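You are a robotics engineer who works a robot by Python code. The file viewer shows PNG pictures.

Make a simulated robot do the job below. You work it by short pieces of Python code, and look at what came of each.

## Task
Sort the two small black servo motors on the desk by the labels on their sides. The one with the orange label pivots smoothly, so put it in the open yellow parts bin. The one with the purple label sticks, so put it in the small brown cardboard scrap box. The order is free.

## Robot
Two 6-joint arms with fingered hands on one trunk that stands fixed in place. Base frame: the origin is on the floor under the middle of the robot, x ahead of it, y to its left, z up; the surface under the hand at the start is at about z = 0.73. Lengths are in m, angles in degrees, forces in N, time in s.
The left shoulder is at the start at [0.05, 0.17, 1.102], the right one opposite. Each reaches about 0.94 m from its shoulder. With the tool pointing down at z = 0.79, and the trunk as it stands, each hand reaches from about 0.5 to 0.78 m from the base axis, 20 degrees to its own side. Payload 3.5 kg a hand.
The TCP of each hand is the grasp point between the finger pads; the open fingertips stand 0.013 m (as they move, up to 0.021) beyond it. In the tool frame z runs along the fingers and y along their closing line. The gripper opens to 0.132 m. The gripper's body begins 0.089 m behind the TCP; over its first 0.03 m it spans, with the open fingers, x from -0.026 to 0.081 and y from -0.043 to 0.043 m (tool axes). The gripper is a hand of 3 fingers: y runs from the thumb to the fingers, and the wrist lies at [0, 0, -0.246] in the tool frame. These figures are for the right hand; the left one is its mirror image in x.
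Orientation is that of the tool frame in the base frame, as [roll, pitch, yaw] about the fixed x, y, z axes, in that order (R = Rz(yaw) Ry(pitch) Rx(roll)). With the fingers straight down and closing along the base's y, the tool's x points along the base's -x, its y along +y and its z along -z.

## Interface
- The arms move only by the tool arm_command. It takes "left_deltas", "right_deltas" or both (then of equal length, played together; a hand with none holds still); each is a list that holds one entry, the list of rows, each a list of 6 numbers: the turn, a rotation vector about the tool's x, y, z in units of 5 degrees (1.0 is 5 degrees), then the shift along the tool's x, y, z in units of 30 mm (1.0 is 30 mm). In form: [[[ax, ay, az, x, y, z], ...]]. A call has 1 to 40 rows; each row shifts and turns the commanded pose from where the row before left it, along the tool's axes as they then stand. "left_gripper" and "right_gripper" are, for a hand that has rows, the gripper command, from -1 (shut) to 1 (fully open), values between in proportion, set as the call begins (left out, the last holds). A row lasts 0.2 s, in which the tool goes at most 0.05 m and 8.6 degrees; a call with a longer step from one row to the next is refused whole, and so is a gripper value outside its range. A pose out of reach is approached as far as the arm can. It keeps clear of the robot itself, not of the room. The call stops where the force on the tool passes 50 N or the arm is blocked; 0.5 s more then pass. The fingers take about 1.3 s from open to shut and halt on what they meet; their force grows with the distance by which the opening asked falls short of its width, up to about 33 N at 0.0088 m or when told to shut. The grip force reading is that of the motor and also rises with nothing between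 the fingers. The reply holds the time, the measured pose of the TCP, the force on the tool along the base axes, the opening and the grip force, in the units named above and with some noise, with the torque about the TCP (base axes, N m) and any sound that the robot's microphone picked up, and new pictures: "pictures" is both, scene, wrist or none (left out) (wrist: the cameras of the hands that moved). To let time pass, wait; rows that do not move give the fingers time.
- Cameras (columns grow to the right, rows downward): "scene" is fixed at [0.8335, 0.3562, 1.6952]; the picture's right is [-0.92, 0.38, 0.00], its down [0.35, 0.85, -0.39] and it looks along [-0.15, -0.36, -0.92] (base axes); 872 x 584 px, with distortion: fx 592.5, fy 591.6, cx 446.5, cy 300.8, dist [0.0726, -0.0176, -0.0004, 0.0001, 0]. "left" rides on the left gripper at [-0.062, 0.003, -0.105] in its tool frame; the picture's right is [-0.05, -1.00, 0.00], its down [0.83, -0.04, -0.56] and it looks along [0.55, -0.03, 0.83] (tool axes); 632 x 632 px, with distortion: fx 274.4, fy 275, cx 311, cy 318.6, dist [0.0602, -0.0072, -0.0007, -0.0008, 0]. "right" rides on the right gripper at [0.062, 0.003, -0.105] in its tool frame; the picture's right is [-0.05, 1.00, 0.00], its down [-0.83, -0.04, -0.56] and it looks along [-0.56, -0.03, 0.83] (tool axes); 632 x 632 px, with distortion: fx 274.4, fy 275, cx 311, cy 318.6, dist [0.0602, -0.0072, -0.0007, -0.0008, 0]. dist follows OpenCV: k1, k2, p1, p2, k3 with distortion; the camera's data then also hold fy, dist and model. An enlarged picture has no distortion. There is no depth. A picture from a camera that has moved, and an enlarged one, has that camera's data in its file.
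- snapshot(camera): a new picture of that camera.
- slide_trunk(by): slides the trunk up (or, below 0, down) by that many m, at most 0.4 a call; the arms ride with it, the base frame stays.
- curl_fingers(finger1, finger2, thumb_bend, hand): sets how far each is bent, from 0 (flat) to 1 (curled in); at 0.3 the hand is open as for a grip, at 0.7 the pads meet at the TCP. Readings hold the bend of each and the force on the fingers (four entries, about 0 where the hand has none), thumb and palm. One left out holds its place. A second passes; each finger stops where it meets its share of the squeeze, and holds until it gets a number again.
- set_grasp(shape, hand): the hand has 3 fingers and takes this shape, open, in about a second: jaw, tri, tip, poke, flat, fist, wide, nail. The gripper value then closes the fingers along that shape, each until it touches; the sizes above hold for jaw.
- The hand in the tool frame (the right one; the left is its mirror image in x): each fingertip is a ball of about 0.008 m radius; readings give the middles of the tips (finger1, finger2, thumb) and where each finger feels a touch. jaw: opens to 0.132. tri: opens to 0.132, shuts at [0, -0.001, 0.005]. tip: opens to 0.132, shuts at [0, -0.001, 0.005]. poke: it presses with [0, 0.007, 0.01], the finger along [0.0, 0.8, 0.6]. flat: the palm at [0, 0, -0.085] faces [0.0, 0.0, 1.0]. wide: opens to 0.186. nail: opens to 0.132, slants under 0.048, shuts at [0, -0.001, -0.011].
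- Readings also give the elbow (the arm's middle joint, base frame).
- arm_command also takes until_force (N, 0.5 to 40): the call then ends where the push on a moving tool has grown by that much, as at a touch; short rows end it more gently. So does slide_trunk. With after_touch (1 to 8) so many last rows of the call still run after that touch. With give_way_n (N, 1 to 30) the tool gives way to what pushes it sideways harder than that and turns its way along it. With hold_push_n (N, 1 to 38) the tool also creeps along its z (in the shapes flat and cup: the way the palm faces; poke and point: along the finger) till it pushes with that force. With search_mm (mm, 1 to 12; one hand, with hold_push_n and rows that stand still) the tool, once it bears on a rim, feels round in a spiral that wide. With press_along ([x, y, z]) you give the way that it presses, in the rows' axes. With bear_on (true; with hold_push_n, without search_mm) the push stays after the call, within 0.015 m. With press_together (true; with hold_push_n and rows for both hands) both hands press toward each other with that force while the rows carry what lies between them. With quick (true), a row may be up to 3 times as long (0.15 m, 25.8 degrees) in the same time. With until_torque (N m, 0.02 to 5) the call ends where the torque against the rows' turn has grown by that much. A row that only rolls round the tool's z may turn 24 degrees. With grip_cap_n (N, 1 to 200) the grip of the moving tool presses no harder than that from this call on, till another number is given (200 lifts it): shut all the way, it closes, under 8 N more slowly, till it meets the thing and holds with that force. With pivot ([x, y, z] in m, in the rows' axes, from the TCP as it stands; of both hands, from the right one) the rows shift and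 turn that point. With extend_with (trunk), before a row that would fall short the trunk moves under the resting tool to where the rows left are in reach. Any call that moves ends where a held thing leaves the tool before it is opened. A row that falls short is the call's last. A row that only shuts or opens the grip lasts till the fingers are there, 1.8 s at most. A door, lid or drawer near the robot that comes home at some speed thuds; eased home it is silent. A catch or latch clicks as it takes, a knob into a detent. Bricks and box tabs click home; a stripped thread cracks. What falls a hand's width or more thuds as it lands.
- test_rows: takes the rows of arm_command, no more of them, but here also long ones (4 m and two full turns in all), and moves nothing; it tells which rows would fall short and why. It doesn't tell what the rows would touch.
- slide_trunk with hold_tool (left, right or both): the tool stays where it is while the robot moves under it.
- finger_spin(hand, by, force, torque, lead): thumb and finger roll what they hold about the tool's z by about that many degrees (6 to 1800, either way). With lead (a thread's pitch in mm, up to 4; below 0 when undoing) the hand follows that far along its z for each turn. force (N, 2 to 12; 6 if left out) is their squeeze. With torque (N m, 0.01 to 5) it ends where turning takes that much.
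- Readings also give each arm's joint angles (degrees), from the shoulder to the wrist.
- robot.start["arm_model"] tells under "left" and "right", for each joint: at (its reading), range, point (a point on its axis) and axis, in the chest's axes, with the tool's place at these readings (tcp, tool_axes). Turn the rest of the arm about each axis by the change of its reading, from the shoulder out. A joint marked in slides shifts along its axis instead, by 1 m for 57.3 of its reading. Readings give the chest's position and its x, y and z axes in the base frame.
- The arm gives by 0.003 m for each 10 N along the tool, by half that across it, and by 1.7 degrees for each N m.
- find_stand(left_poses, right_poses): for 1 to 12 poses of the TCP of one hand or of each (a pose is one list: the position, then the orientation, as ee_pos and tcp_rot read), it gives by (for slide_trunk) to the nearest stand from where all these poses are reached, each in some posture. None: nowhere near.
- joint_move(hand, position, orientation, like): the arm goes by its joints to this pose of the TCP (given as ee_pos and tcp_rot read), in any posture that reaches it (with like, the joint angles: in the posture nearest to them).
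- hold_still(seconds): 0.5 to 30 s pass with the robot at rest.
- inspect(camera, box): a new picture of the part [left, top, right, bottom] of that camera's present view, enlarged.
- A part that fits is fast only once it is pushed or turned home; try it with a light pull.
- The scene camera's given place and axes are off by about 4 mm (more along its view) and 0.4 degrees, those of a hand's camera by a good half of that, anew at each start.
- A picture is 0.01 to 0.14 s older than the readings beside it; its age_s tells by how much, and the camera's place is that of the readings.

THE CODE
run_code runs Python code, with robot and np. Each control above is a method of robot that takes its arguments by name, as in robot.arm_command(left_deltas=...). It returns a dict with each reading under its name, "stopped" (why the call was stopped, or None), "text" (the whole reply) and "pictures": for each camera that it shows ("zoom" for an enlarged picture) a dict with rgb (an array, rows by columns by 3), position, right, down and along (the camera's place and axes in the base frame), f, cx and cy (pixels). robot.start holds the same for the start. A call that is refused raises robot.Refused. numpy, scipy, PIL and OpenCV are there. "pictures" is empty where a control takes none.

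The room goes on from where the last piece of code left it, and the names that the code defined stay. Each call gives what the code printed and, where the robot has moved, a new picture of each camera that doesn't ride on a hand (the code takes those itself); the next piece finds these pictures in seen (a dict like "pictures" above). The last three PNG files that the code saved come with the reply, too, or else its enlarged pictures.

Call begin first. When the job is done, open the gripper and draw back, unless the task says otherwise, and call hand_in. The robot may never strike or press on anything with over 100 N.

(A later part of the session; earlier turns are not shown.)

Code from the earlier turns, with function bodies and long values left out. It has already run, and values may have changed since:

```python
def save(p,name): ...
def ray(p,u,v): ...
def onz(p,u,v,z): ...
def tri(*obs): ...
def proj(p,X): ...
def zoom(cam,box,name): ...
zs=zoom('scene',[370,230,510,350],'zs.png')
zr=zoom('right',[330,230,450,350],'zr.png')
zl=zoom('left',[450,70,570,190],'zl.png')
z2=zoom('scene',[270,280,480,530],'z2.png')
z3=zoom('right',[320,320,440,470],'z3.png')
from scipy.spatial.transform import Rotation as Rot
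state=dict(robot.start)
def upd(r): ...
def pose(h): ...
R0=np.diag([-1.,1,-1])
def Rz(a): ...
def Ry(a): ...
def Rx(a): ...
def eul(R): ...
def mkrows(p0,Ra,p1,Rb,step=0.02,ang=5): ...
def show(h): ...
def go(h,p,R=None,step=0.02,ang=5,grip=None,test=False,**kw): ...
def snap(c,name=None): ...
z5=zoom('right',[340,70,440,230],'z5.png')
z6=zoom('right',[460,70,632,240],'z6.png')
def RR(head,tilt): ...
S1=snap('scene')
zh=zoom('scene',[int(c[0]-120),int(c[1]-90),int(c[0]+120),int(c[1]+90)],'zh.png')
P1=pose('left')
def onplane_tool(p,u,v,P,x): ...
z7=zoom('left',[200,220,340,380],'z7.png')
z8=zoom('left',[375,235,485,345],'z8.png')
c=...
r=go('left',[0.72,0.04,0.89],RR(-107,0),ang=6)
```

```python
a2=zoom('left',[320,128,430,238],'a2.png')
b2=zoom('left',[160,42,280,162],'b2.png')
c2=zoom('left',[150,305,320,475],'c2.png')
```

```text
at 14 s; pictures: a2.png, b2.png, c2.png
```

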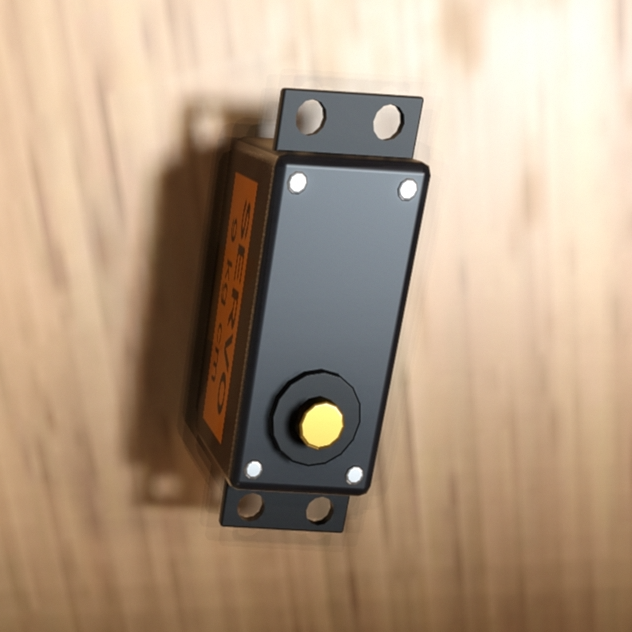

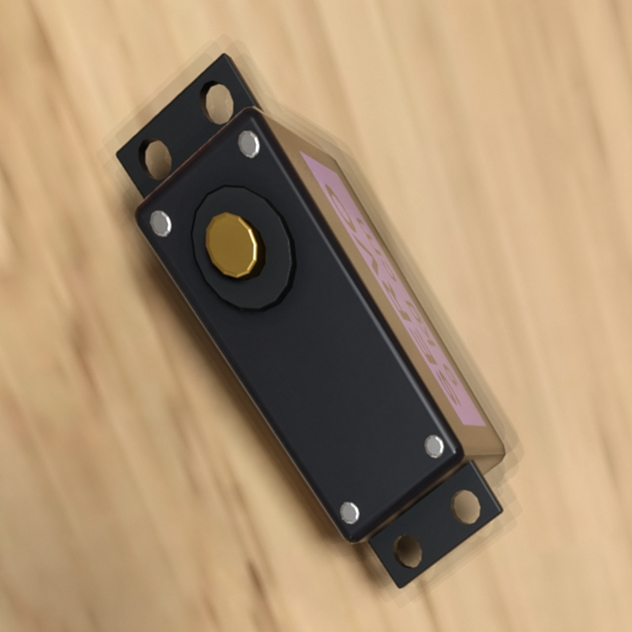

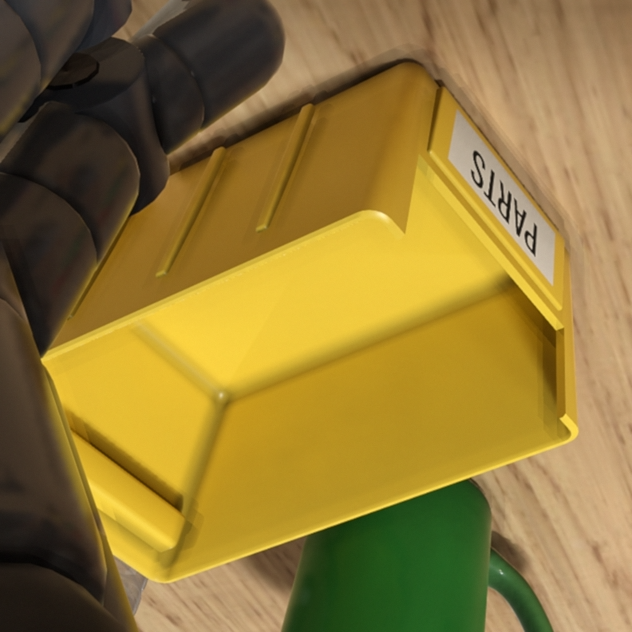

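```python
from scipy.optimize import least_squares
obs=[]
def add(cam,p,d):
    for k,uv in d.items():obs.append((cam,p,k,uv))
add('s',zs,dict(A0=(559,329),A1=(599,326),A2=(570,421),A3=(610,417),A4=(588,395),B0=(206,276),B1=(237,253),B2=(267,345),B3=(298,322),B4=(233,272),D0=(626,247),D1=(556,201)))
add('r',zr,dict(A0=(399,195),A1=(418,154),A2=(500,220),A3=(521,179),A4=(495,202),B0=(168,485),B1=(158,454),B2=(264,457),B3=(255,425),B4=(186,472),D0=(276,33),D1=(187,84)))
add('l',zl,dict(A0=(413,245),A1=(362,326),A2=(271,169),A3=(222,254),A4=(292,228),D0=(373,480),D1=(526,408)))
add('l',a2,dict(A0=(298,182),A1=(408,189),A2=(254,468),A3=(355,474),A4=(321,425)))
add('l',b2,dict(B0=(160,223),B1=(249,144),B2=(349,512),B3=(434,446),B4=(232,244)))
add('r',z5,dict(B0=(230,211),B1=(224,170),B2=(336,174),B3=(332,131),X0=(184,447),X1=(428,432),X2=(375,567),X3=(165,579),Y0=(174,367),Y1=(411,352)))
add('r',z3,dict(X0=(219,176),X1=(428,169),X2=(407,282),X3=(214,290),Y0=(206,117),Y1=(404,108)))
add('s',z2,dict(X0=(352,52),X1=(400,172),X2=(290,215),X3=(249,90),Y1=(408,190),K0=(537,265),K1=(633,385),K2=(425,557),K3=(330,420)))
add('l',z8,dict(X0=(538,425),X2=(108,153),X3=(473,170),Y0=(452,503)))
add('r',z6,dict(K0=(203,300),K1=(542,213),K2=(337,526),K3=(102,572),N0=(219,222),N1=(470,160)))
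add('l',z7,dict(K0=(541,455),K2=(149,106),K3=(430,64),N0=(503,499),N1=(257,549)))
add('l',c2,dict(K0=(378,213),K1=(577,434),K2=(165,581),K3=(44,358),N0=(420,155),N1=(559,328)))
def corr(p,c):
    M=np.array([p['right'],p['down'],p['along']]).T
    q=dict(p);M2=M@Rot.from_rotvec(c[:3]).as_matrix()
    q['right'],q['down'],q['along']=M2.T;q['position']=p['position']+M@c[3:6]
    return q
def bundle():
    keys=sorted({o[2] for o in obs});ki={k:i for i,k in enumerate(keys)};ci=dict(s=0,l=1,r=2)
    x0=np.concatenate([np.zeros(18)]+[tri(*[(o[1],*o[3]) for o in obs if o[2]==k])[0] for k in keys])
    loc=[]
    for cam,p,k,uv in obs:
        o,w=ray(p,*uv);M=np.array([p['right'],p['down'],p['along']]).T;loc.append((o,M,M.T@w))
    def f(x):
        res=[];Rs=[Rot.from_rotvec(x[6*i:6*i+3]).as_matrix() for i in range(3)]
        for (cam,p,k,uv),(o,M,w) in zip(obs,loc):
            i=ci[cam];d=x[18+3*ki[k]:21+3*ki[k]]-(o+M@x[6*i+3:6*i+6]);ww=M@Rs[i]@w
            sg=0.0005+np.linalg.norm(d)*(0.0003 if cam=='s' else 0.002)+(0.001 if k[0] in 'KN' else 0)
            res+=list((d-ww*(d@ww))/sg)
        for i,s in enumerate([1,.6,.6]):res+=list(x[6*i:6*i+3]/(0.007*s))+list(x[6*i+3:6*i+6]/(0.004*s))
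        return np.array(res)
    s=least_squares(f,x0,loss='soft_l1',x_scale=0.01)
    print('rms',np.sqrt(np.mean(s.fun**2)))
    C={c:s.x[6*i:6*i+6] for c,i in ci.items()};print(C)
    return C,{k:s.x[18+3*i:21+3*i] for k,i in ki.items()}
C,P=bundle()
for k in P:print(k,P[k])
```

```text
rms 0.8801009435677476
{'s': array([-0.0031, -0.0081,  0.0061, -0.0017,  0.001 , -0.0002]), 'l': array([ 0.    ,  0.0002,  0.0026,  0.0011,  0.0003, -0.0057]), 'r': array([-0.0014,  0.002 , -0.0006,  0.0005,  0.0008, -0.0083])}
A0 [0.6632 0.0036 0.7668]
A1 [0.6498 0.0078 0.7667]
A2 [0.6734 0.0367 0.7669]
A3 [0.66   0.0408 0.767 ]
A4 [0.6646 0.032  0.7722]
B0 [ 0.7701 -0.0634  0.768 ]
B1 [ 0.7567 -0.0676  0.7677]
B2 [ 0.7598 -0.0304  0.7682]
B3 [ 0.7465 -0.0345  0.7675]
B4 [ 0.7611 -0.0588  0.7731]
D0 [ 0.6209 -0.0309  0.7305]
D1 [ 0.6369 -0.0585  0.73  ]
K0 [0.7989 0.1345 0.8053]
K1 [0.7715 0.2299 0.8071]
K2 [0.9271 0.2743 0.8061]
K3 [0.953  0.1765 0.8043]
N0 [0.7955 0.1444 0.7727]
N1 [0.7765 0.2232 0.7717]
X0 [ 0.8624 -0.0688  0.7744]
X1 [0.8608 0.0301 0.7759]
X2 [0.9402 0.0298 0.7747]
X3 [ 0.9391 -0.0687  0.7758]
Y0 [ 0.8611 -0.0695  0.7315]
Y1 [0.8609 0.0297 0.7316]
at 14 s; pictures: none, as the robot has not moved
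```

```python
Ac=np.mean([P['A%d'%i] for i in range(4)],0)
RA=RR(-107.2,0)@Rx(-10)
gA=np.array([Ac[0],Ac[1],0.7575])-RA[:,2]*0.0045
print(gA)
r=go('left',gA-RA[:,2]*0.06,RA,grip=0.056/0.066-1)
r=upd(robot.slide_trunk(by=-0.11,hold_tool='left'));show('left');print(state['right_ee_pos'])
r=go('left',gA-RA[:,2]*0.04,RA)
L3=snap('left','l.png')
c=proj(L3,Ac);print(c)
a3=zoom('left',[int(c[0]-80),int(c[1]-80),int(c[0]+80),int(c[1]+80)],'a3.png')
q=corr(a3,C['l'])
print([proj(q,P['A%d'%i]) for i in range(5)])
```

```text
[0.6608 0.0224 0.7619]
t 15.2 stopped None left [0.6503, 0.0284, 0.8224] [170.0, 0.4, 73.1] F [-0.1, -0.4, 0.5] gap 0.0554 gf 0.1 q [-12.9, 86.3, 0.0, 8.8, 1.1, -76.2, -4.2] chest z 1.1014
t 17.7 stopped None left [0.65, 0.0279, 0.8226] [170.0, 0.4, 73.1] F [0.5, -0.1, -0.9] gap 0.0556 gf 0.1 q [-12.9, 97.3, 0.0, 9.0, 1.1, -87.3, -3.9] chest z 0.9905
[0.5515, -0.3274, 0.9883]
t 18.5 stopped None left [0.654, 0.024, 0.8006] [169.9, 0.0, 72.7] F [0.4, 0.3, 0.9] gap 0.0556 gf 0.0 q [-13.2, 95.2, 0.0, 9.2, 0.6, -85.1, -4.2] chest z 0.9905
[309.6736 271.6662]
[array([263.4956, 195.7265]), array([367.0194, 206.1877]), array([260.0904, 420.4805]), array([351.2247, 431.8241]), array([300.1066, 401.0634])]
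at 19 s; pictures: scene, l.png, a3.png
```

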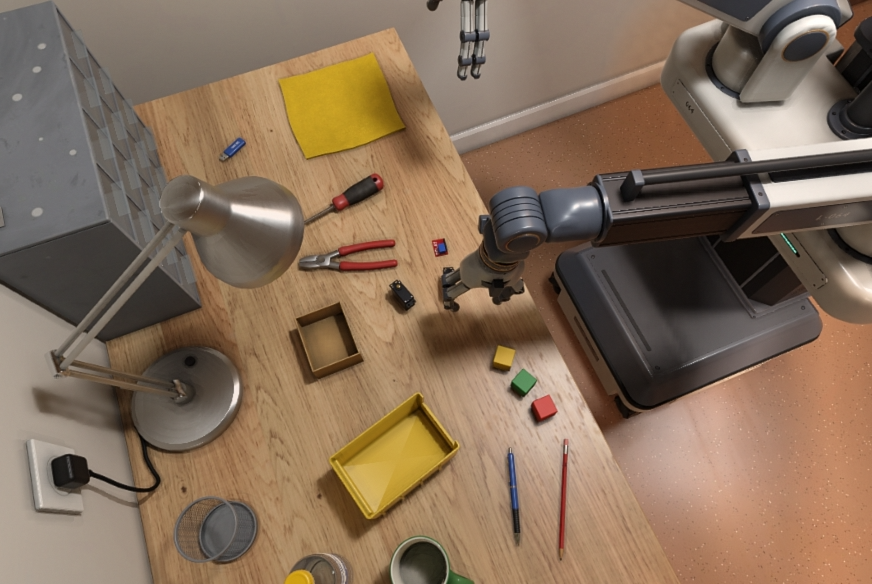

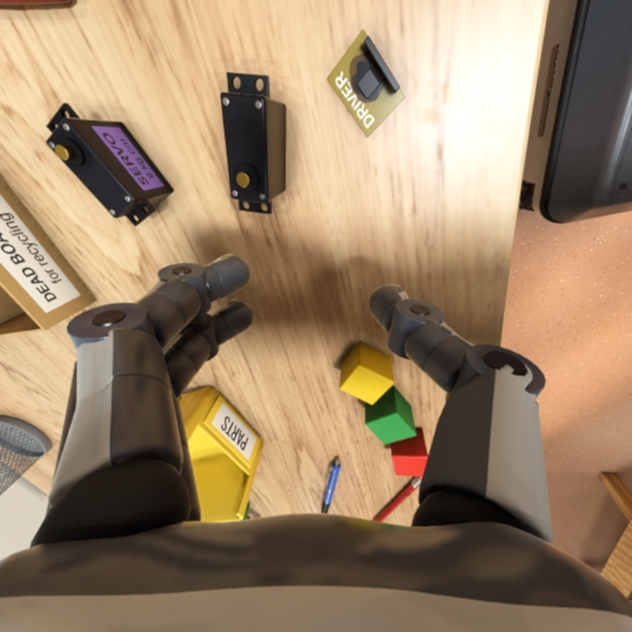

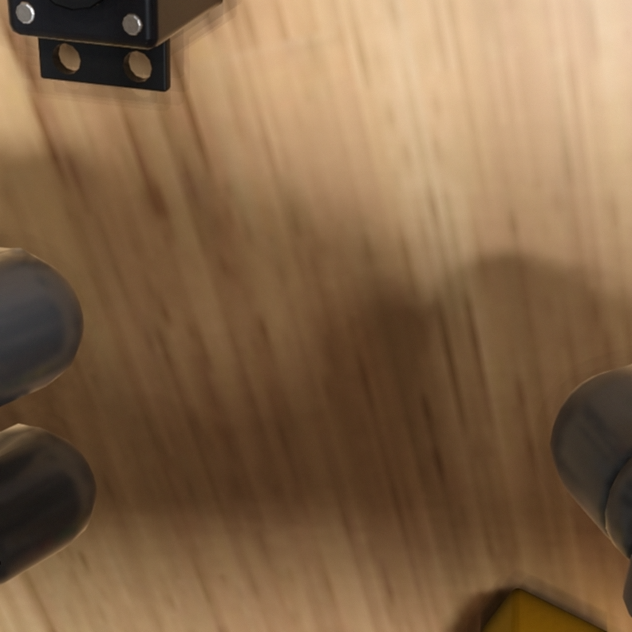

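```python
q=corr(L3,C['l'])
for k in ['A0','A4','B0','B3','B4','D0','D1','K0','Y1']:print(k,proj(q,P[k]))
print(r['text'])
a3=zoom('left',[170,60,330,220],'a3.png')
zs2=zoom('scene',[370,230,510,350],'zs2.png')
```

```text
A0 [295.7661 241.0819]
A4 [305.078  293.3098]
B0 [ 50.6197 146.4513]
B3 [127.2744 199.9214]
B4 [ 61.8884 153.5253]
D0 [368.0712 137.9989]
D1 [327.2235  79.9989]
K0 [166.083  454.5064]
Y1 [ 96.3757 300.8012]
t: 18.5
left_ee_pos: [0.654, 0.024, 0.8006]
left_tcp_rot: [169.9, 0.0, 72.7]
left_contact_force: [0.4, 0.3, 0.9]
left_torque: [0.0, -0.01, -0.01]
left_finger_gap: 0.0556
left_gripper_force: 0.0
left_shape: jaw
left_bend: [0.53, 0.53, 0.53]
left_finger forces: [0.0, 0.0, 0.0, 0.0, 0.0, 0.0]
left_fingertips: [[-0.0119, 0.0344, 0.0052], [0.0118, 0.035, 0.0047], [0.0002, -0.0369, 0.004]]
left_joint angles: [-13.2, 95.2, 0.0, 9.2, 0.6, -85.1, -4.2]
left_elbow: [0.5169, 0.0583, 1.0339]
right_ee_pos: [0.5516, -0.3273, 0.988]
right_tcp_rot: [179.9, 15.1, 179.9]
right_contact_force: [0.3, 0.5, 0.1]
right_torque: [0.0, -0.03, 0.0]
right_finger_gap: 0.1315
right_gripper_force: 0.1
right_shape: jaw
right_bend: [0.3, 0.3, 0.3]
right_finger forces: [0.0, 0.0, 0.0, 0.0, 0.0, 0.0]
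right_fingertips: [[0.0116, 0.0738, 0.0044], [-0.0122, 0.0739, 0.0058], [0.0007, -0.0752, 0.0035]]
right_joint angles: [19.9, 116.9, 0.0, 5.7, 5.3, -102.6, -108.0]
right_elbow: [0.3971, -0.2958, 1.1813]
left joints allow a turn about the tool's z of: [160.0, -170.0]
trunk travel left (down, up): [-0.477, 0.233]
chest position: [0.0015, -0.0005, 0.9905]
chest axes: [[1.0, 0.0, -0.001], [0.0, 1.0, 0.0004], [0.001, -0.0004, 1.0]]
at 19 s; pictures: a3.png, zs2.png
```

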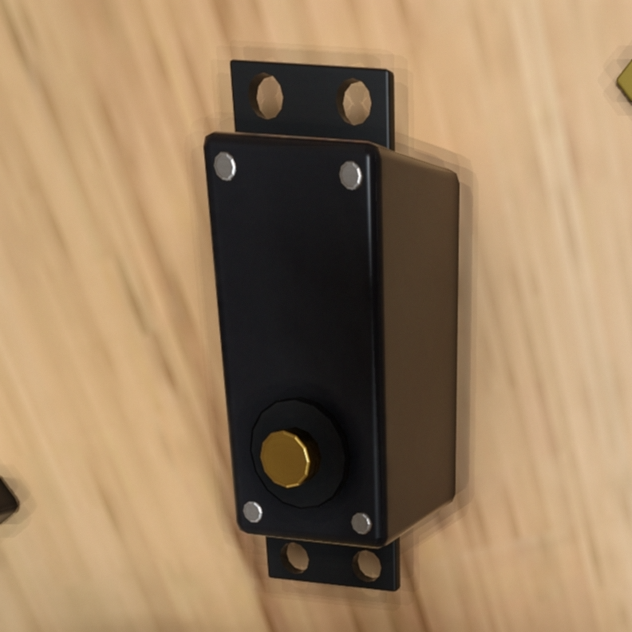

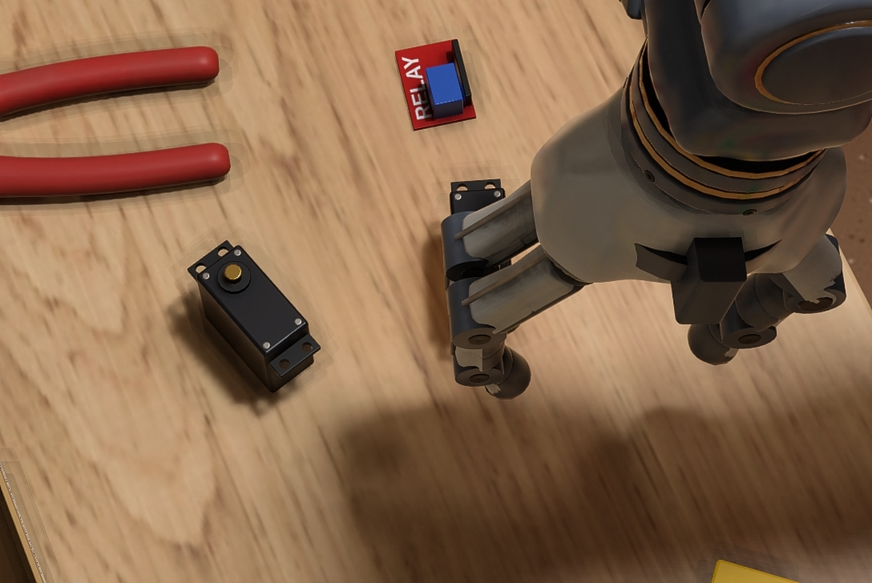

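```python
def Apos(p,uvs,z=0.7669):
    q=corr(p,C['l']);X=np.array([onz(q,*uv,z) for uv in uvs]);c=X.mean(0);d=(X[2]+X[3]-X[0]-X[1])/2
    print(X,'centre',c,'len',np.linalg.norm(d),'head',np.degrees(np.arctan2(d[1],d[0])));return c,np.degrees(np.arctan2(d[1],d[0]))
Ac,hA=Apos(a3,[(225,166),(351,175),(252,512),(362,523)])
print(tri((corr(a3,C['l']),225,166),(corr(zs2,C['s']),458,197)),tri((corr(a3,C['l']),351,175),(corr(zs2,C['s']),498,194)))
r=upd(robot.hold_still(seconds=2.0))
a4=zoom('left',[170,60,330,220],'a4.png')
```

```text
[[ 0.6761 -0.0581  0.7669]
 [ 0.6627 -0.0537  0.7669]
 [ 0.6872 -0.0252  0.7669]
 [ 0.6736 -0.0208  0.7669]] centre [ 0.6749 -0.0394  0.7669] len 0.03466608368450005 head 71.5829744992384
(array([ 0.6761, -0.0579,  0.7666]), [0.0002174295485824344, 0.00021742954858252678]) (array([ 0.6626, -0.0534,  0.7668]), [0.0002721364394440175, 0.00027213643944417704])
at 21 s; pictures: scene, a4.png
```

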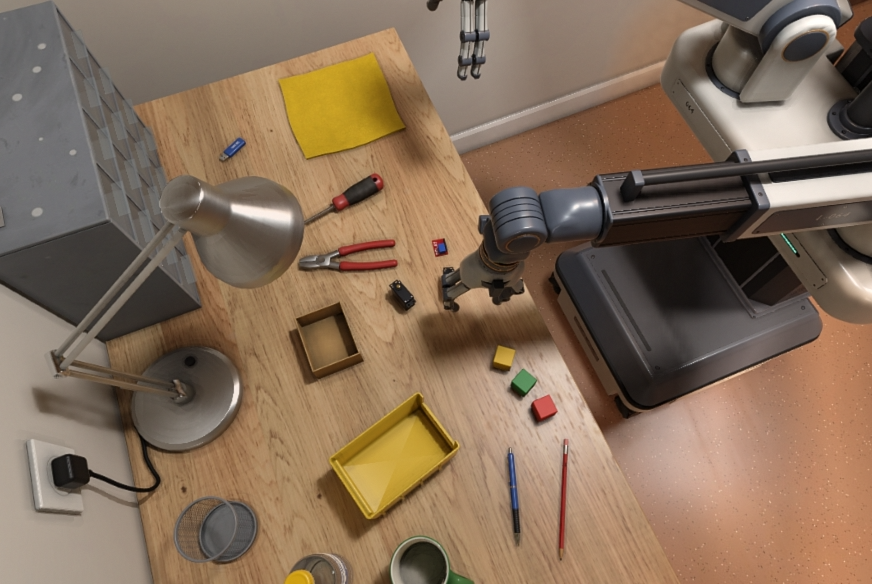

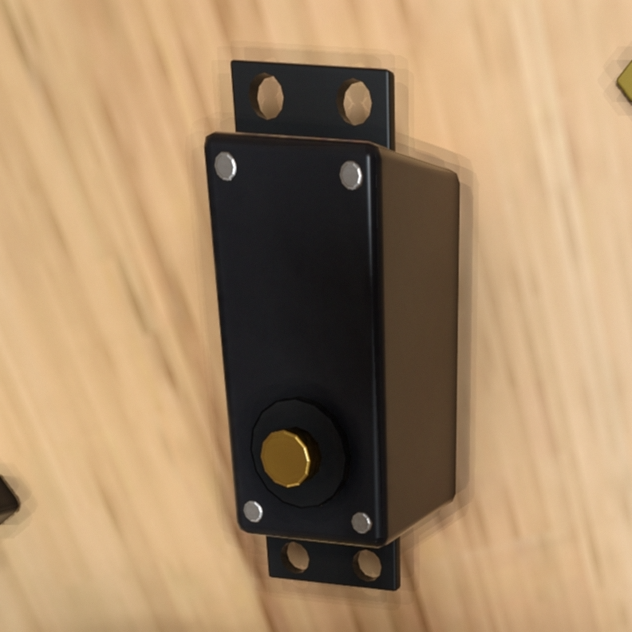

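```python
RA=RR(hA-180,0)@Rx(-10)
gA=np.array([Ac[0],Ac[1],0.7575])-RA[:,2]*0.0045+RA[:,1]*0.0005
r=go('left',gA+[-0.004,0.001,0.04],RA,grip=0.046/0.066-1)
L4=snap('left','l.png')
c=proj(L4,Ac);print(c)
a4=zoom('left',[int(c[0]-80),int(c[1]-80),int(c[0]+80),int(c[1]+80)],'a4.png')
print(proj(corr(a4,C['l']),Ac))
```

```text
t 21.7 stopped None left [0.6708, -0.0386, 0.801] [170.2, -0.4, 71.4] F [0.2, -0.3, -0.6] gap 0.0448 gf 0.0 q [-18.7, 95.0, 0.0, 11.2, -0.3, -85.3, 0.0] chest z 0.9905
[317.2289 273.8196]
[307.5877 320.6764]
at 22 s; pictures: scene, l.png, a4.png
```

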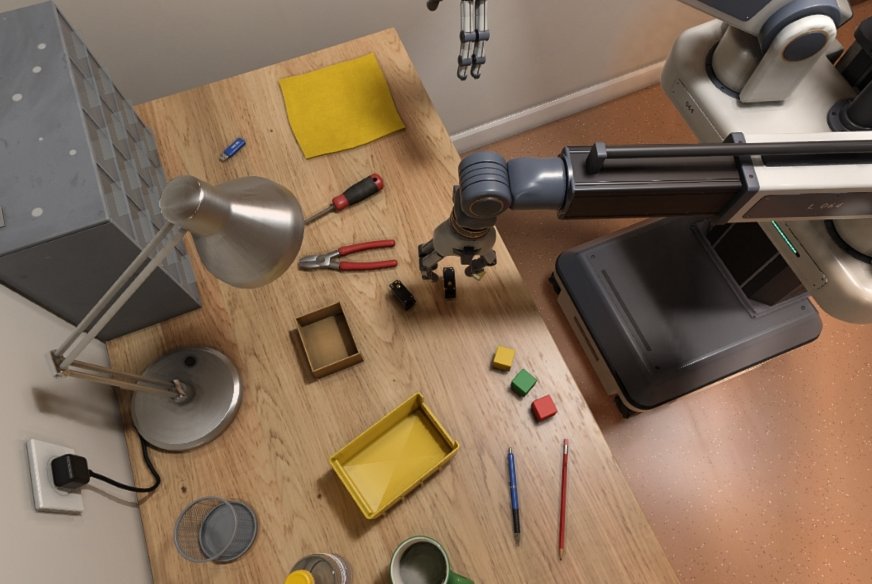

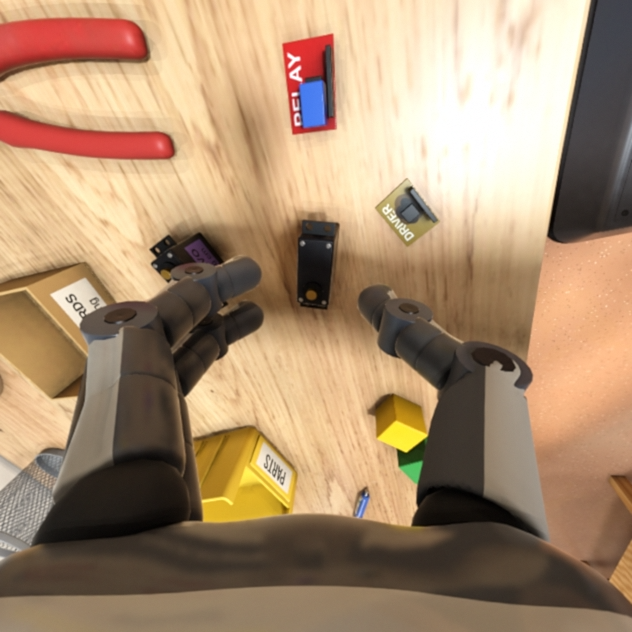

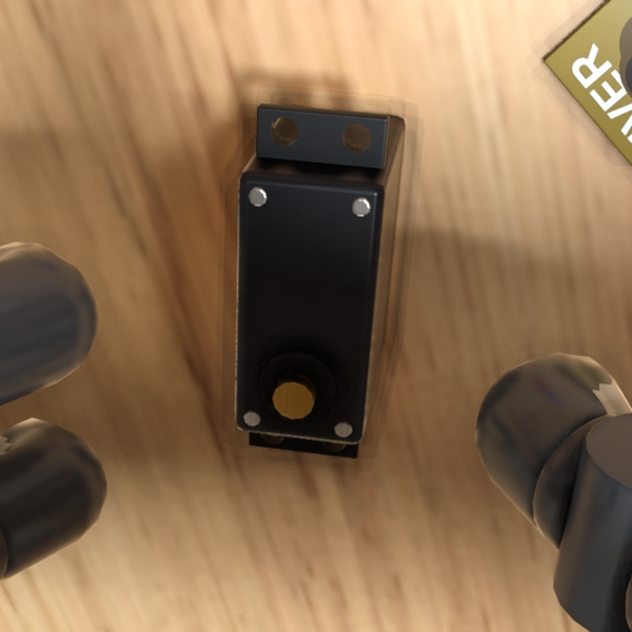

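```python
Ac,hA=Apos(a4,[(258,196),(361,207),(252,418),(344,429)])
RA=RR(hA-180,0)@Rx(-10)
gA=np.array([Ac[0],Ac[1],0.7575])-RA[:,2]*0.0045+RA[:,1]*0.0005
print(gA)
r=go('left',gA,RA,step=0.005,until_force=4)
L5=snap('left','l.png')
a5=zoom('left',[220,210,400,390],'a5.png')
print(proj(corr(a5,C['l']),Ac))
p,R=pose('left');print([p+R@np.array(t) for t in state['left_fingertips']])
```

```text
[[ 0.6767 -0.0585  0.7669]
 [ 0.6634 -0.054   0.7669]
 [ 0.6877 -0.0255  0.7669]
 [ 0.6741 -0.021   0.7669]] centre [ 0.6755 -0.0398  0.7669] len 0.034750637560516356 head 71.78676798700978
[ 0.6752 -0.0397  0.762 ]
t 23.8 stopped None left [0.6749, -0.0398, 0.7633] [169.9, 0.3, 71.9] F [0.5, -0.1, 0.3] gap 0.0448 gf 0.0 q [-18.5, 91.4, 0.0, 11.2, 0.2, -81.2, 0.3] chest z 0.9905
[304.4075 343.7497]
[array([ 0.6996, -0.0605,  0.7638]), array([ 0.7075, -0.0378,  0.764 ]), array([ 0.6455, -0.0299,  0.7534])]
at 24 s; pictures: scene, l.png, a5.png
```

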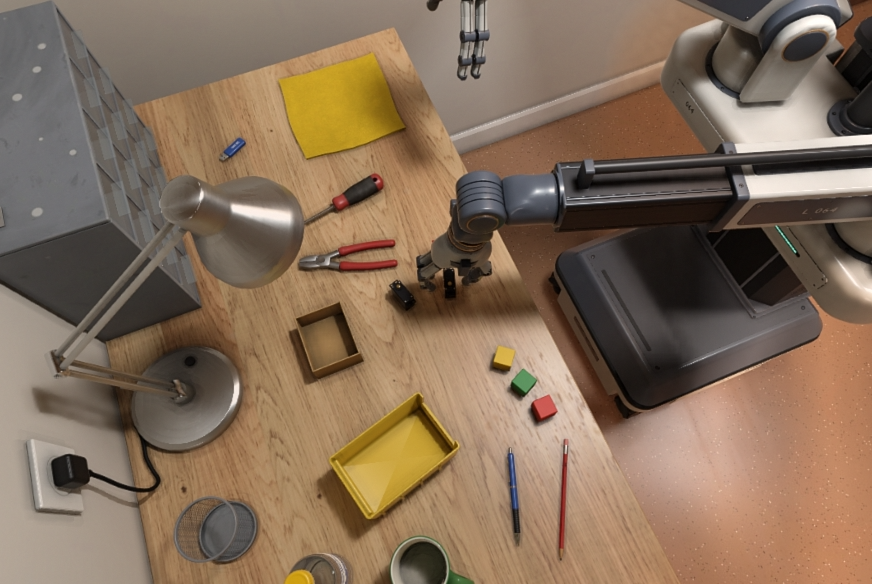

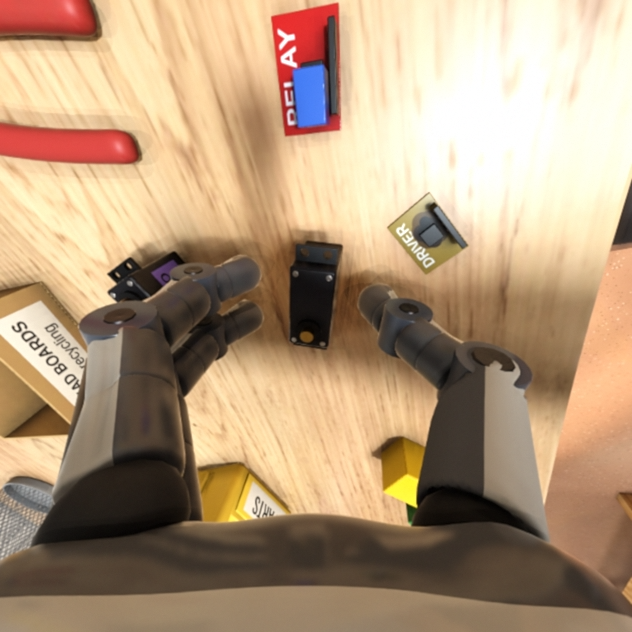

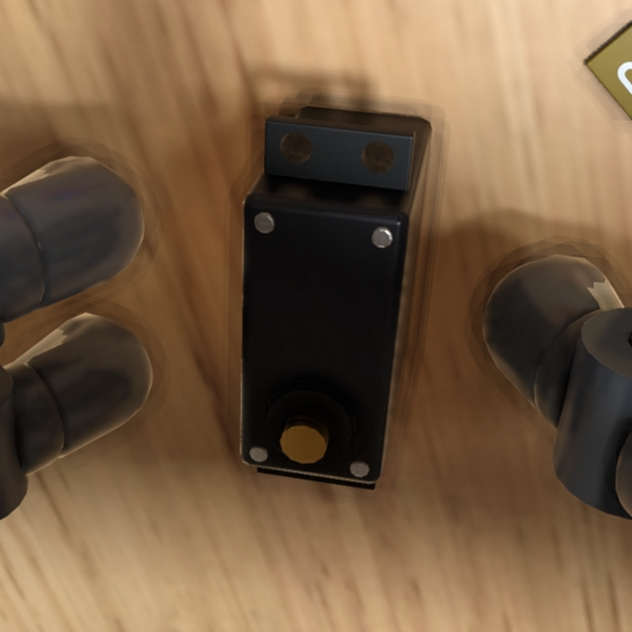

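```python
def still(h,n=3,**kw):
    r=upd(robot.arm_command(**{h+'_deltas':[[[0,0,0,0,0,0]]*n]},**kw));show(h);return r
r=go('left',pose('left')[0]+[0.0003,0,-0.0025],step=0.005)
r=still('left',8,left_gripper=-1,grip_cap_n=7)
print(r['text'])
a5=zoom('left',[220,210,400,390],'a5.png')
```

```text
t 24.3 stopped None left [0.675, -0.0394, 0.7594] [169.8, 0.3, 71.9] F [0.8, -0.5, -0.6] gap 0.0448 gf 0.1 q [-18.4, 91.1, 0.0, 11.2, 0.3, -80.9, 0.2] chest z 0.9905
t 27.3 stopped None left [0.6751, -0.0394, 0.7595] [169.8, 0.3, 71.9] F [-0.1, 0.5, -0.1] gap 0.0175 gf 7.0 q [-18.4, 91.1, 0.0, 11.2, 0.2, -80.9, 0.2] chest z 0.9905
t: 27.3
left_ee_pos: [0.6751, -0.0394, 0.7595]
left_tcp_rot: [169.8, 0.3, 71.9]
left_contact_force: [-0.1, 0.5, -0.1]
left_mean force: [0.0, 0.0, 0.05]
left_torque: [0.0, 0.0, -0.01]
left_finger_gap: 0.0175
left_gripper_force: 7.0
left_shape: jaw
left_bend: [0.65, 0.65, 0.65]
left_finger forces: [2.9, 2.9, 0.0, 0.1, 6.0, 0.0]
left_fingertips: [[-0.0121, 0.0156, 0.0053], [0.0125, 0.0162, 0.006], [-0.0003, -0.0168, 0.0043]]
left_touch: [[-0.0121, 0.0105, 0.0031], [0.0123, 0.0096, 0.0043], [-0.0003, -0.0104, 0.0054]]
left_joint angles: [-18.4, 91.1, 0.0, 11.2, 0.2, -80.9, 0.2]
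left_elbow: [0.5429, 0.0062, 1.0038]
right_ee_pos: [0.5516, -0.3274, 0.9878]
right_tcp_rot: [179.9, 15.1, 179.9]
right_contact_force: [-0.8, -0.3, -0.4]
right_mean force: [0.21, -0.06, -0.01]
right_torque: [0.02, 0.0, -0.01]
right_finger_gap: 0.1315
right_gripper_force: 0.1
right_shape: jaw
right_bend: [0.3, 0.3, 0.3]
right_finger forces: [0.1, 0.0, 0.0, 0.0, 0.0, 0.0]
right_fingertips: [[0.0116, 0.0738, 0.0044], [-0.0122, 0.0739, 0.0058], [0.0007, -0.0752, 0.0035]]
right_joint angles: [19.9, 116.9, 0.0, 5.7, 5.3, -102.6, -108.0]
right_elbow: [0.3971, -0.2958, 1.1813]
left joints allow a turn about the tool's z of: [170.0, -170.0]
trunk travel left (down, up): [-0.477, 0.233]
chest position: [0.0015, -0.0005, 0.9905]
chest axes: [[1.0, 0.0, -0.001], [0.0, 1.0, 0.0004], [0.001, -0.0004, 1.0]]
at 27 s; pictures: scene, a5.png
```

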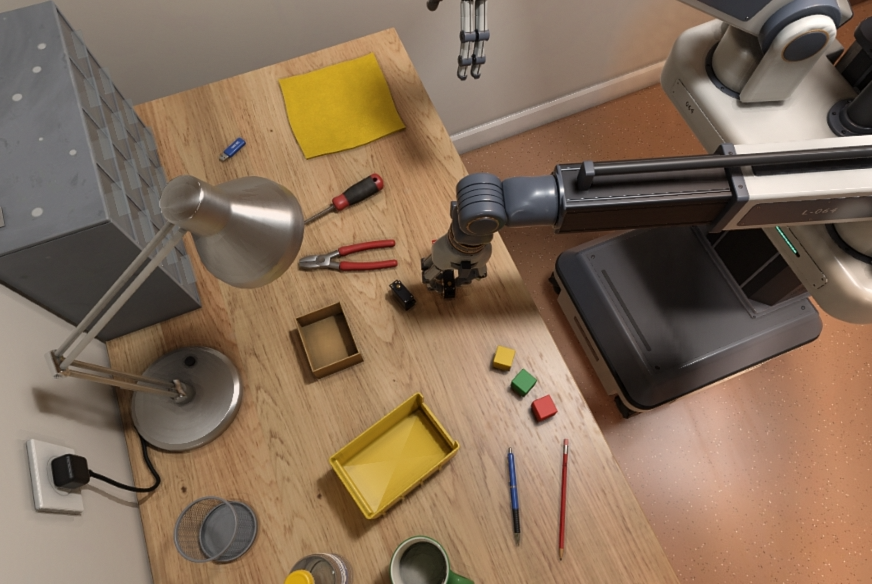

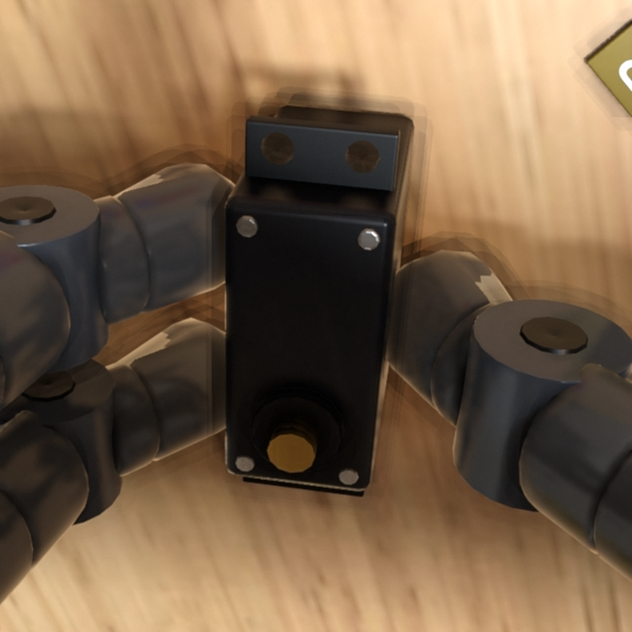

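```python
PgA=pose('left')
r=go('left',pose('left')[0]+[0,0,0.02],step=0.005,grip_cap_n=10)
r=go('left',[0.675,-0.035,0.87],step=0.015)
r=still('left',3)
print(state['left_finger forces'],state.get('left_touch'),state['left_mean force'])
a6=zoom('left',[220,210,400,390],'a6.png')
RP=RR(-74,0)@Rx(-27)
print(robot.find_stand(left_poses=[[0.854,0.204,0.766]+eul(RP),[0.854,0.204,0.87]+eul(RP)])['text'])
go('left',[0.845,0.202,0.87],RP,test=True)
```

```text
t 28.7 stopped None left [0.6765, -0.04, 0.7791] [169.9, 0.3, 71.9] F [0.0, 0.3, 0.0] gap 0.016 gf 10.4 q [-18.4, 92.9, 0.0, 11.2, 0.2, -82.7, 0.3] chest z 0.9905
t 30.5 stopped None left [0.6752, -0.0361, 0.8697] [169.8, 0.3, 71.9] F [-0.6, 0.2, -0.8] gap 0.016 gf 9.9 q [-18.1, 101.3, 0.0, 11.8, 0.3, -91.0, 0.0] chest z 0.9905
t 31.1 stopped None left [0.6752, -0.0362, 0.8693] [169.8, 0.3, 71.9] F [-0.4, 0.0, 0.1] gap 0.016 gf 9.7 q [-18.1, 101.3, 0.0, 11.8, 0.3, -91.0, 0.0] chest z 0.9905
[4.3, 4.3, 0.1, 0.1, 8.5, 0.0] [[-0.0123, 0.0096, 0.0036], [0.012, 0.01, 0.0045], [0.0002, -0.0102, 0.0049]] [0.22, 0.27, -0.55]
by: None
every row is in reach
left fingertips at the last pose, as now bent (base frame): [[0.863, 0.196, 0.874], [0.856, 0.219, 0.875], [0.832, 0.2, 0.861]]
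at 31 s; pictures: scene, a6.png
```

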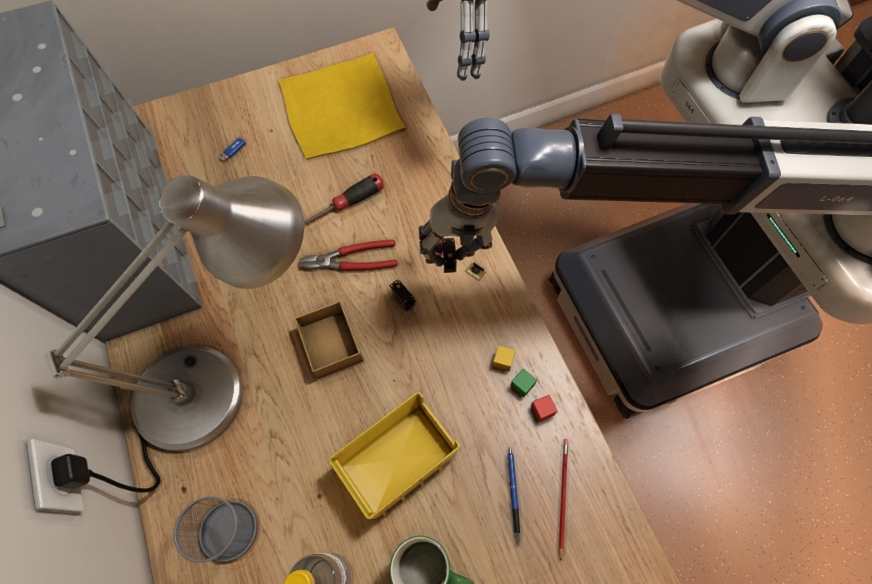

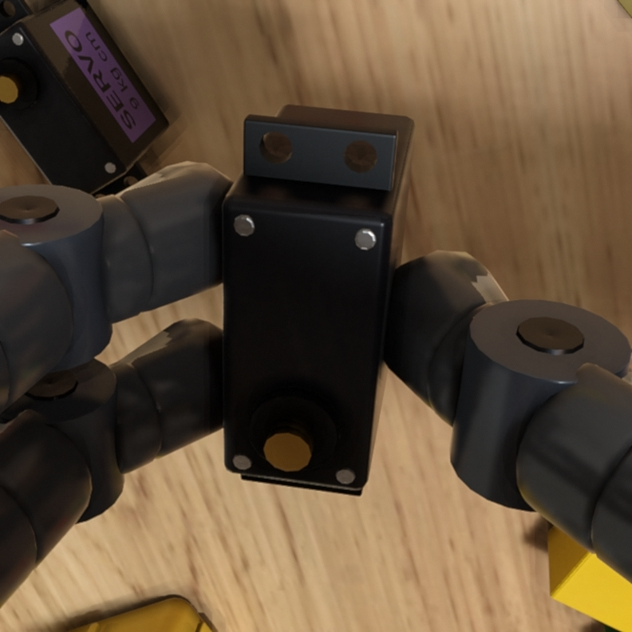

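```python
r=go('left',[0.84,0.20,0.87],RP,step=0.015,ang=3)
L6=snap('left','l.png')
for x,t in [(0.854,27),(0.854,28),(0.852,27),(0.858,29)]:
    print(x,t);go('left',[x,0.204+(x-0.854)*0.287,0.766],RR(-74,0)@Rx(-t),test=True)
q=corr(L6,C['l'])
for k in ['K0','K1','K2','K3','N0','N1']:print(k,proj(q,P[k]))
zb=zoom('scene',[310,360,500,530],'zb.png')
```

```text
t 35.7 stopped None left [0.839, 0.2002, 0.872] [153.0, -0.2, 106.2] F [0.0, -0.1, -0.3] gap 0.016 gf 10.0 q [-0.1, 98.5, 0.0, 15.4, -7.7, -72.6, 16.8] chest z 0.9905
0.854 27
every row is in reach
left fingertips at the last pose, as now bent (base frame): [[0.873, 0.198, 0.769], [0.866, 0.221, 0.769], [0.842, 0.201, 0.755]]
0.854 28
every row is in reach
left fingertips at the last pose, as now bent (base frame): [[0.873, 0.198, 0.769], [0.866, 0.221, 0.769], [0.842, 0.201, 0.755]]
0.852 27
every row is in reach
left fingertips at the last pose, as now bent (base frame): [[0.871, 0.197, 0.769], [0.864, 0.22, 0.769], [0.84, 0.201, 0.755]]
0.858 29
every row is in reach
left fingertips at the last pose, as now bent (base frame): [[0.877, 0.199, 0.769], [0.87, 0.222, 0.769], [0.846, 0.202, 0.755]]
K0 [493.451  172.5445]
K1 [427.5558 345.2498]
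K2 [233.7164 283.9996]
K3 [219.7841 143.078 ]
N0 [484.3324 188.6579]
N1 [432.8547 309.3021]
at 36 s; pictures: scene, l.png, zb.png
```

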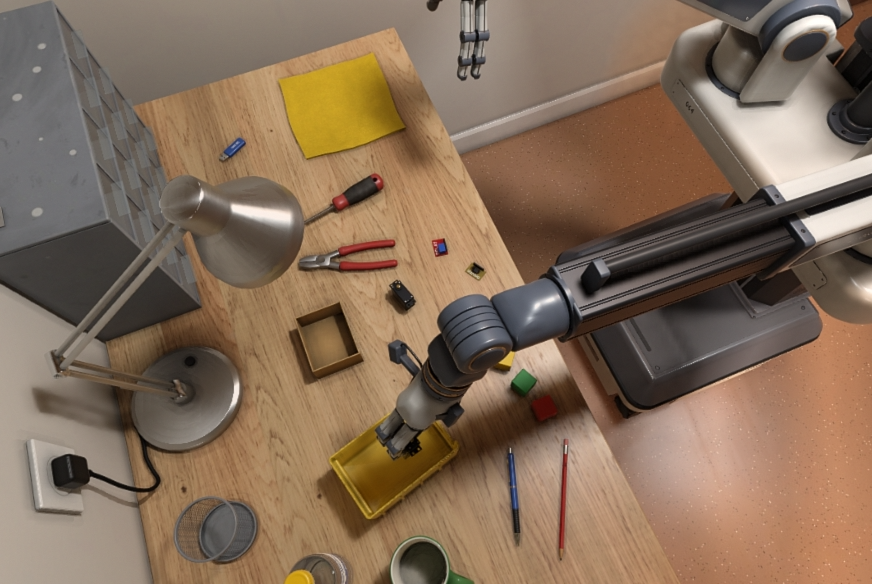

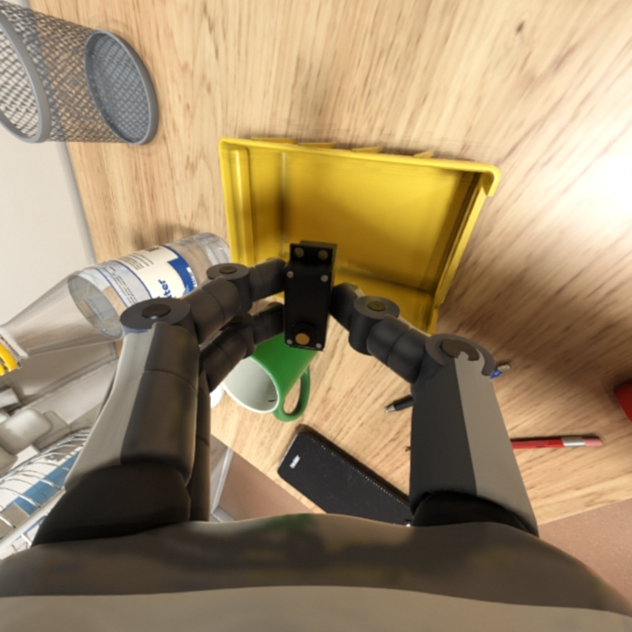

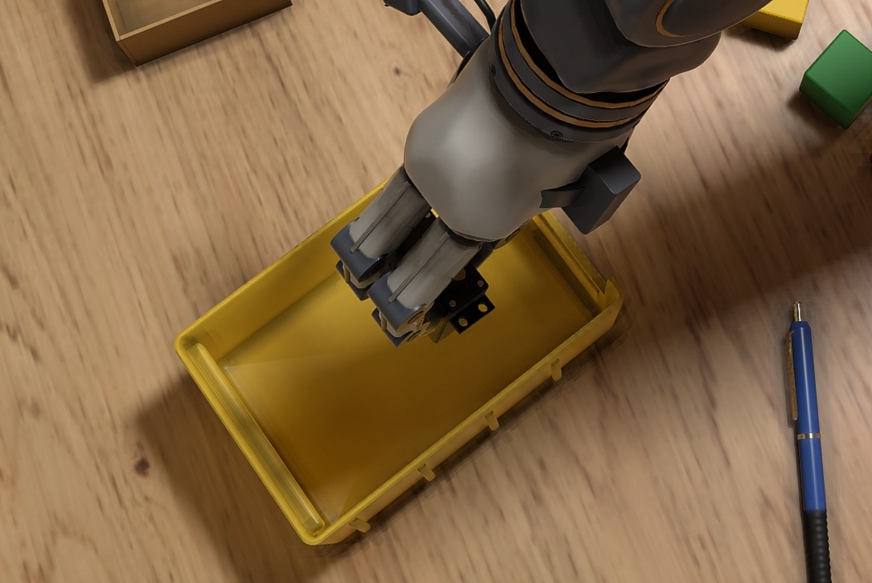

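```python
RP=RR(-74,0)@Rx(-28)
r=go('left',[0.855,0.2025,0.83],RP,step=0.01,ang=2)
r=go('left',[0.858,0.2035,0.78],RP,step=0.005,until_force=3)
L7=snap('left','l.png')
q=corr(L7,C['l'])
for k in ['K0','K3','N0','N1']:print(k,proj(q,P[k]))
print(state['left_finger forces'])
zb=zoom('scene',[310,360,500,530],'zb.png')
R2=snap('right','r.png')
```

```text
t 37.7 stopped None left [0.8558, 0.2016, 0.8305] [152.1, 0.0, 106.0] F [-0.2, 0.3, -1.1] gap 0.0176 gf 9.8 q [0.1, 94.7, 0.0, 15.8, -8.0, -67.9, 17.3] chest z 0.9905
t 40.3 stopped None left [0.8572, 0.2046, 0.7805] [152.1, 0.0, 106.0] F [-0.4, 0.1, -1.3] gap 0.0176 gf 10.3 q [0.3, 90.6, 0.0, 15.8, -8.2, -63.8, 17.6] chest z 0.9905
K0 [629.1406 241.3681]
K3 [ 92.2642 151.5121]
N0 [562.4233 247.4145]
N1 [452.8217 416.8374]
[4.1, 4.0, 0.0, 0.0, 8.3, 0.1]
at 40 s; pictures: scene, l.png, zb.png, r.png
```

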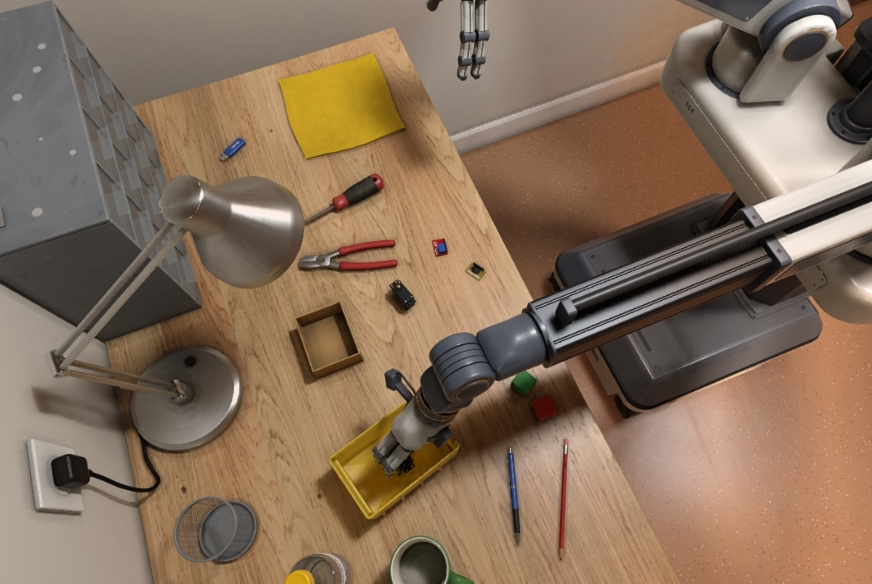

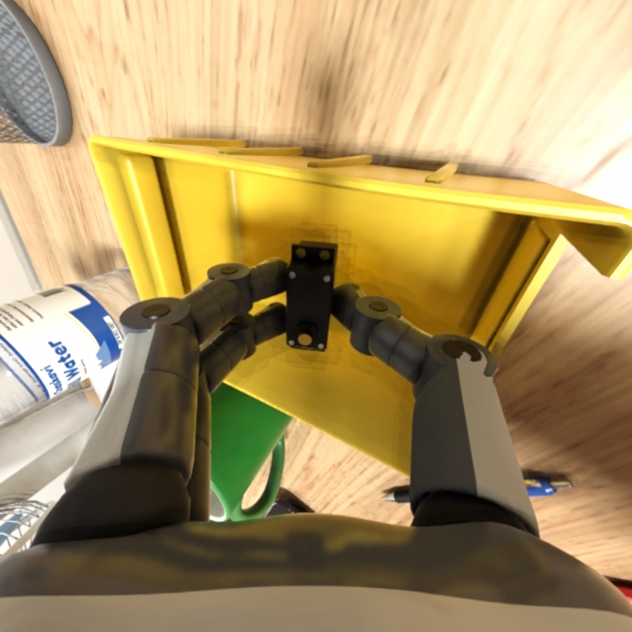

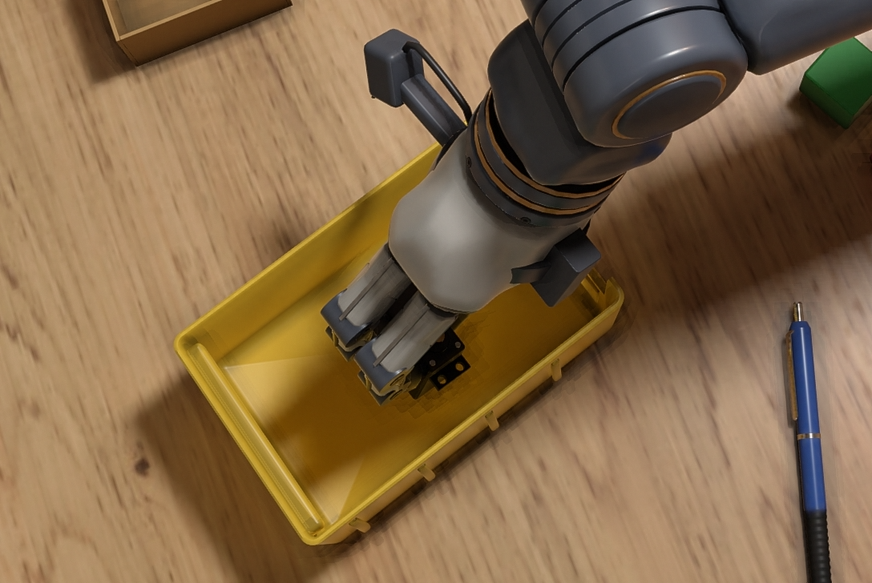

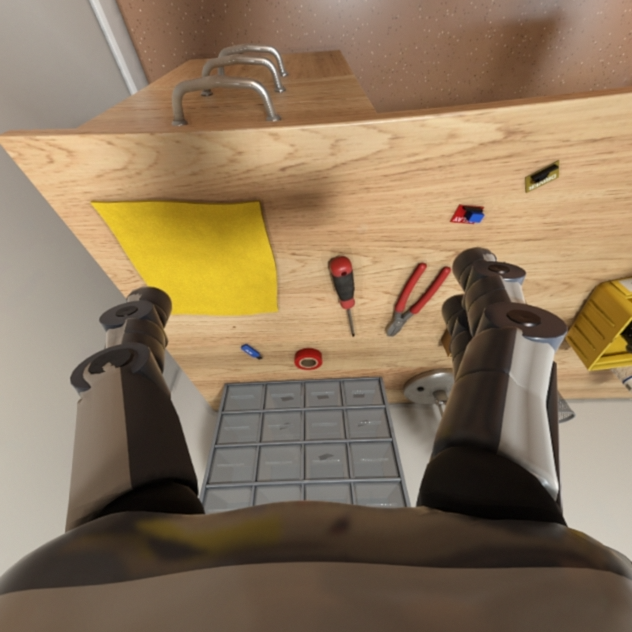

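```python
r=go('left',[0.859,0.2045,0.762],RP,step=0.002,until_force=1.5)
r=still('left',3)
print(state['left_finger forces'],state.get('left_touch'),state['left_mean force'])
L7=snap('left','l.png')
q=corr(L7,C['l'])
for k in ['K0','K3','N0','N1']:print(k,proj(q,P[k]))
```

```text
t 42.9 stopped stopped in row 10 (left hand): the force on the tool changed by as much as was asked; the commanded pose now lies on the row's line, as far along as the tool got left [0.8593, 0.2054, 0.765] [152.1, 0.0, 106.0] F [-0.5, 0.3, -0.2] gap 0.018 gf 9.7 q [0.3, 89.4, 0.0, 15.9, -8.3, -62.6, 17.8] chest z 0.9905
t 43.6 stopped None left [0.8594, 0.2054, 0.765] [152.1, 0.0, 106.0] F [-0.2, -0.6, 0.4] gap 0.018 gf 10.1 q [0.3, 89.4, 0.0, 15.9, -8.3, -62.6, 17.8] chest z 0.9905
[4.3, 4.2, 0.0, 0.1, 8.7, 0.1] [[-0.0118, 0.0103, 0.0037], [0.0117, 0.0103, 0.0043], [-0.0006, -0.0095, 0.0045]] [0.1, 0.17, -0.29]
K0 [681.6539 268.5129]
K3 [ 47.2661 151.2682]
N0 [580.8091 263.8035]
N1 [453.6646 443.6619]
at 44 s; pictures: scene, l.png
```

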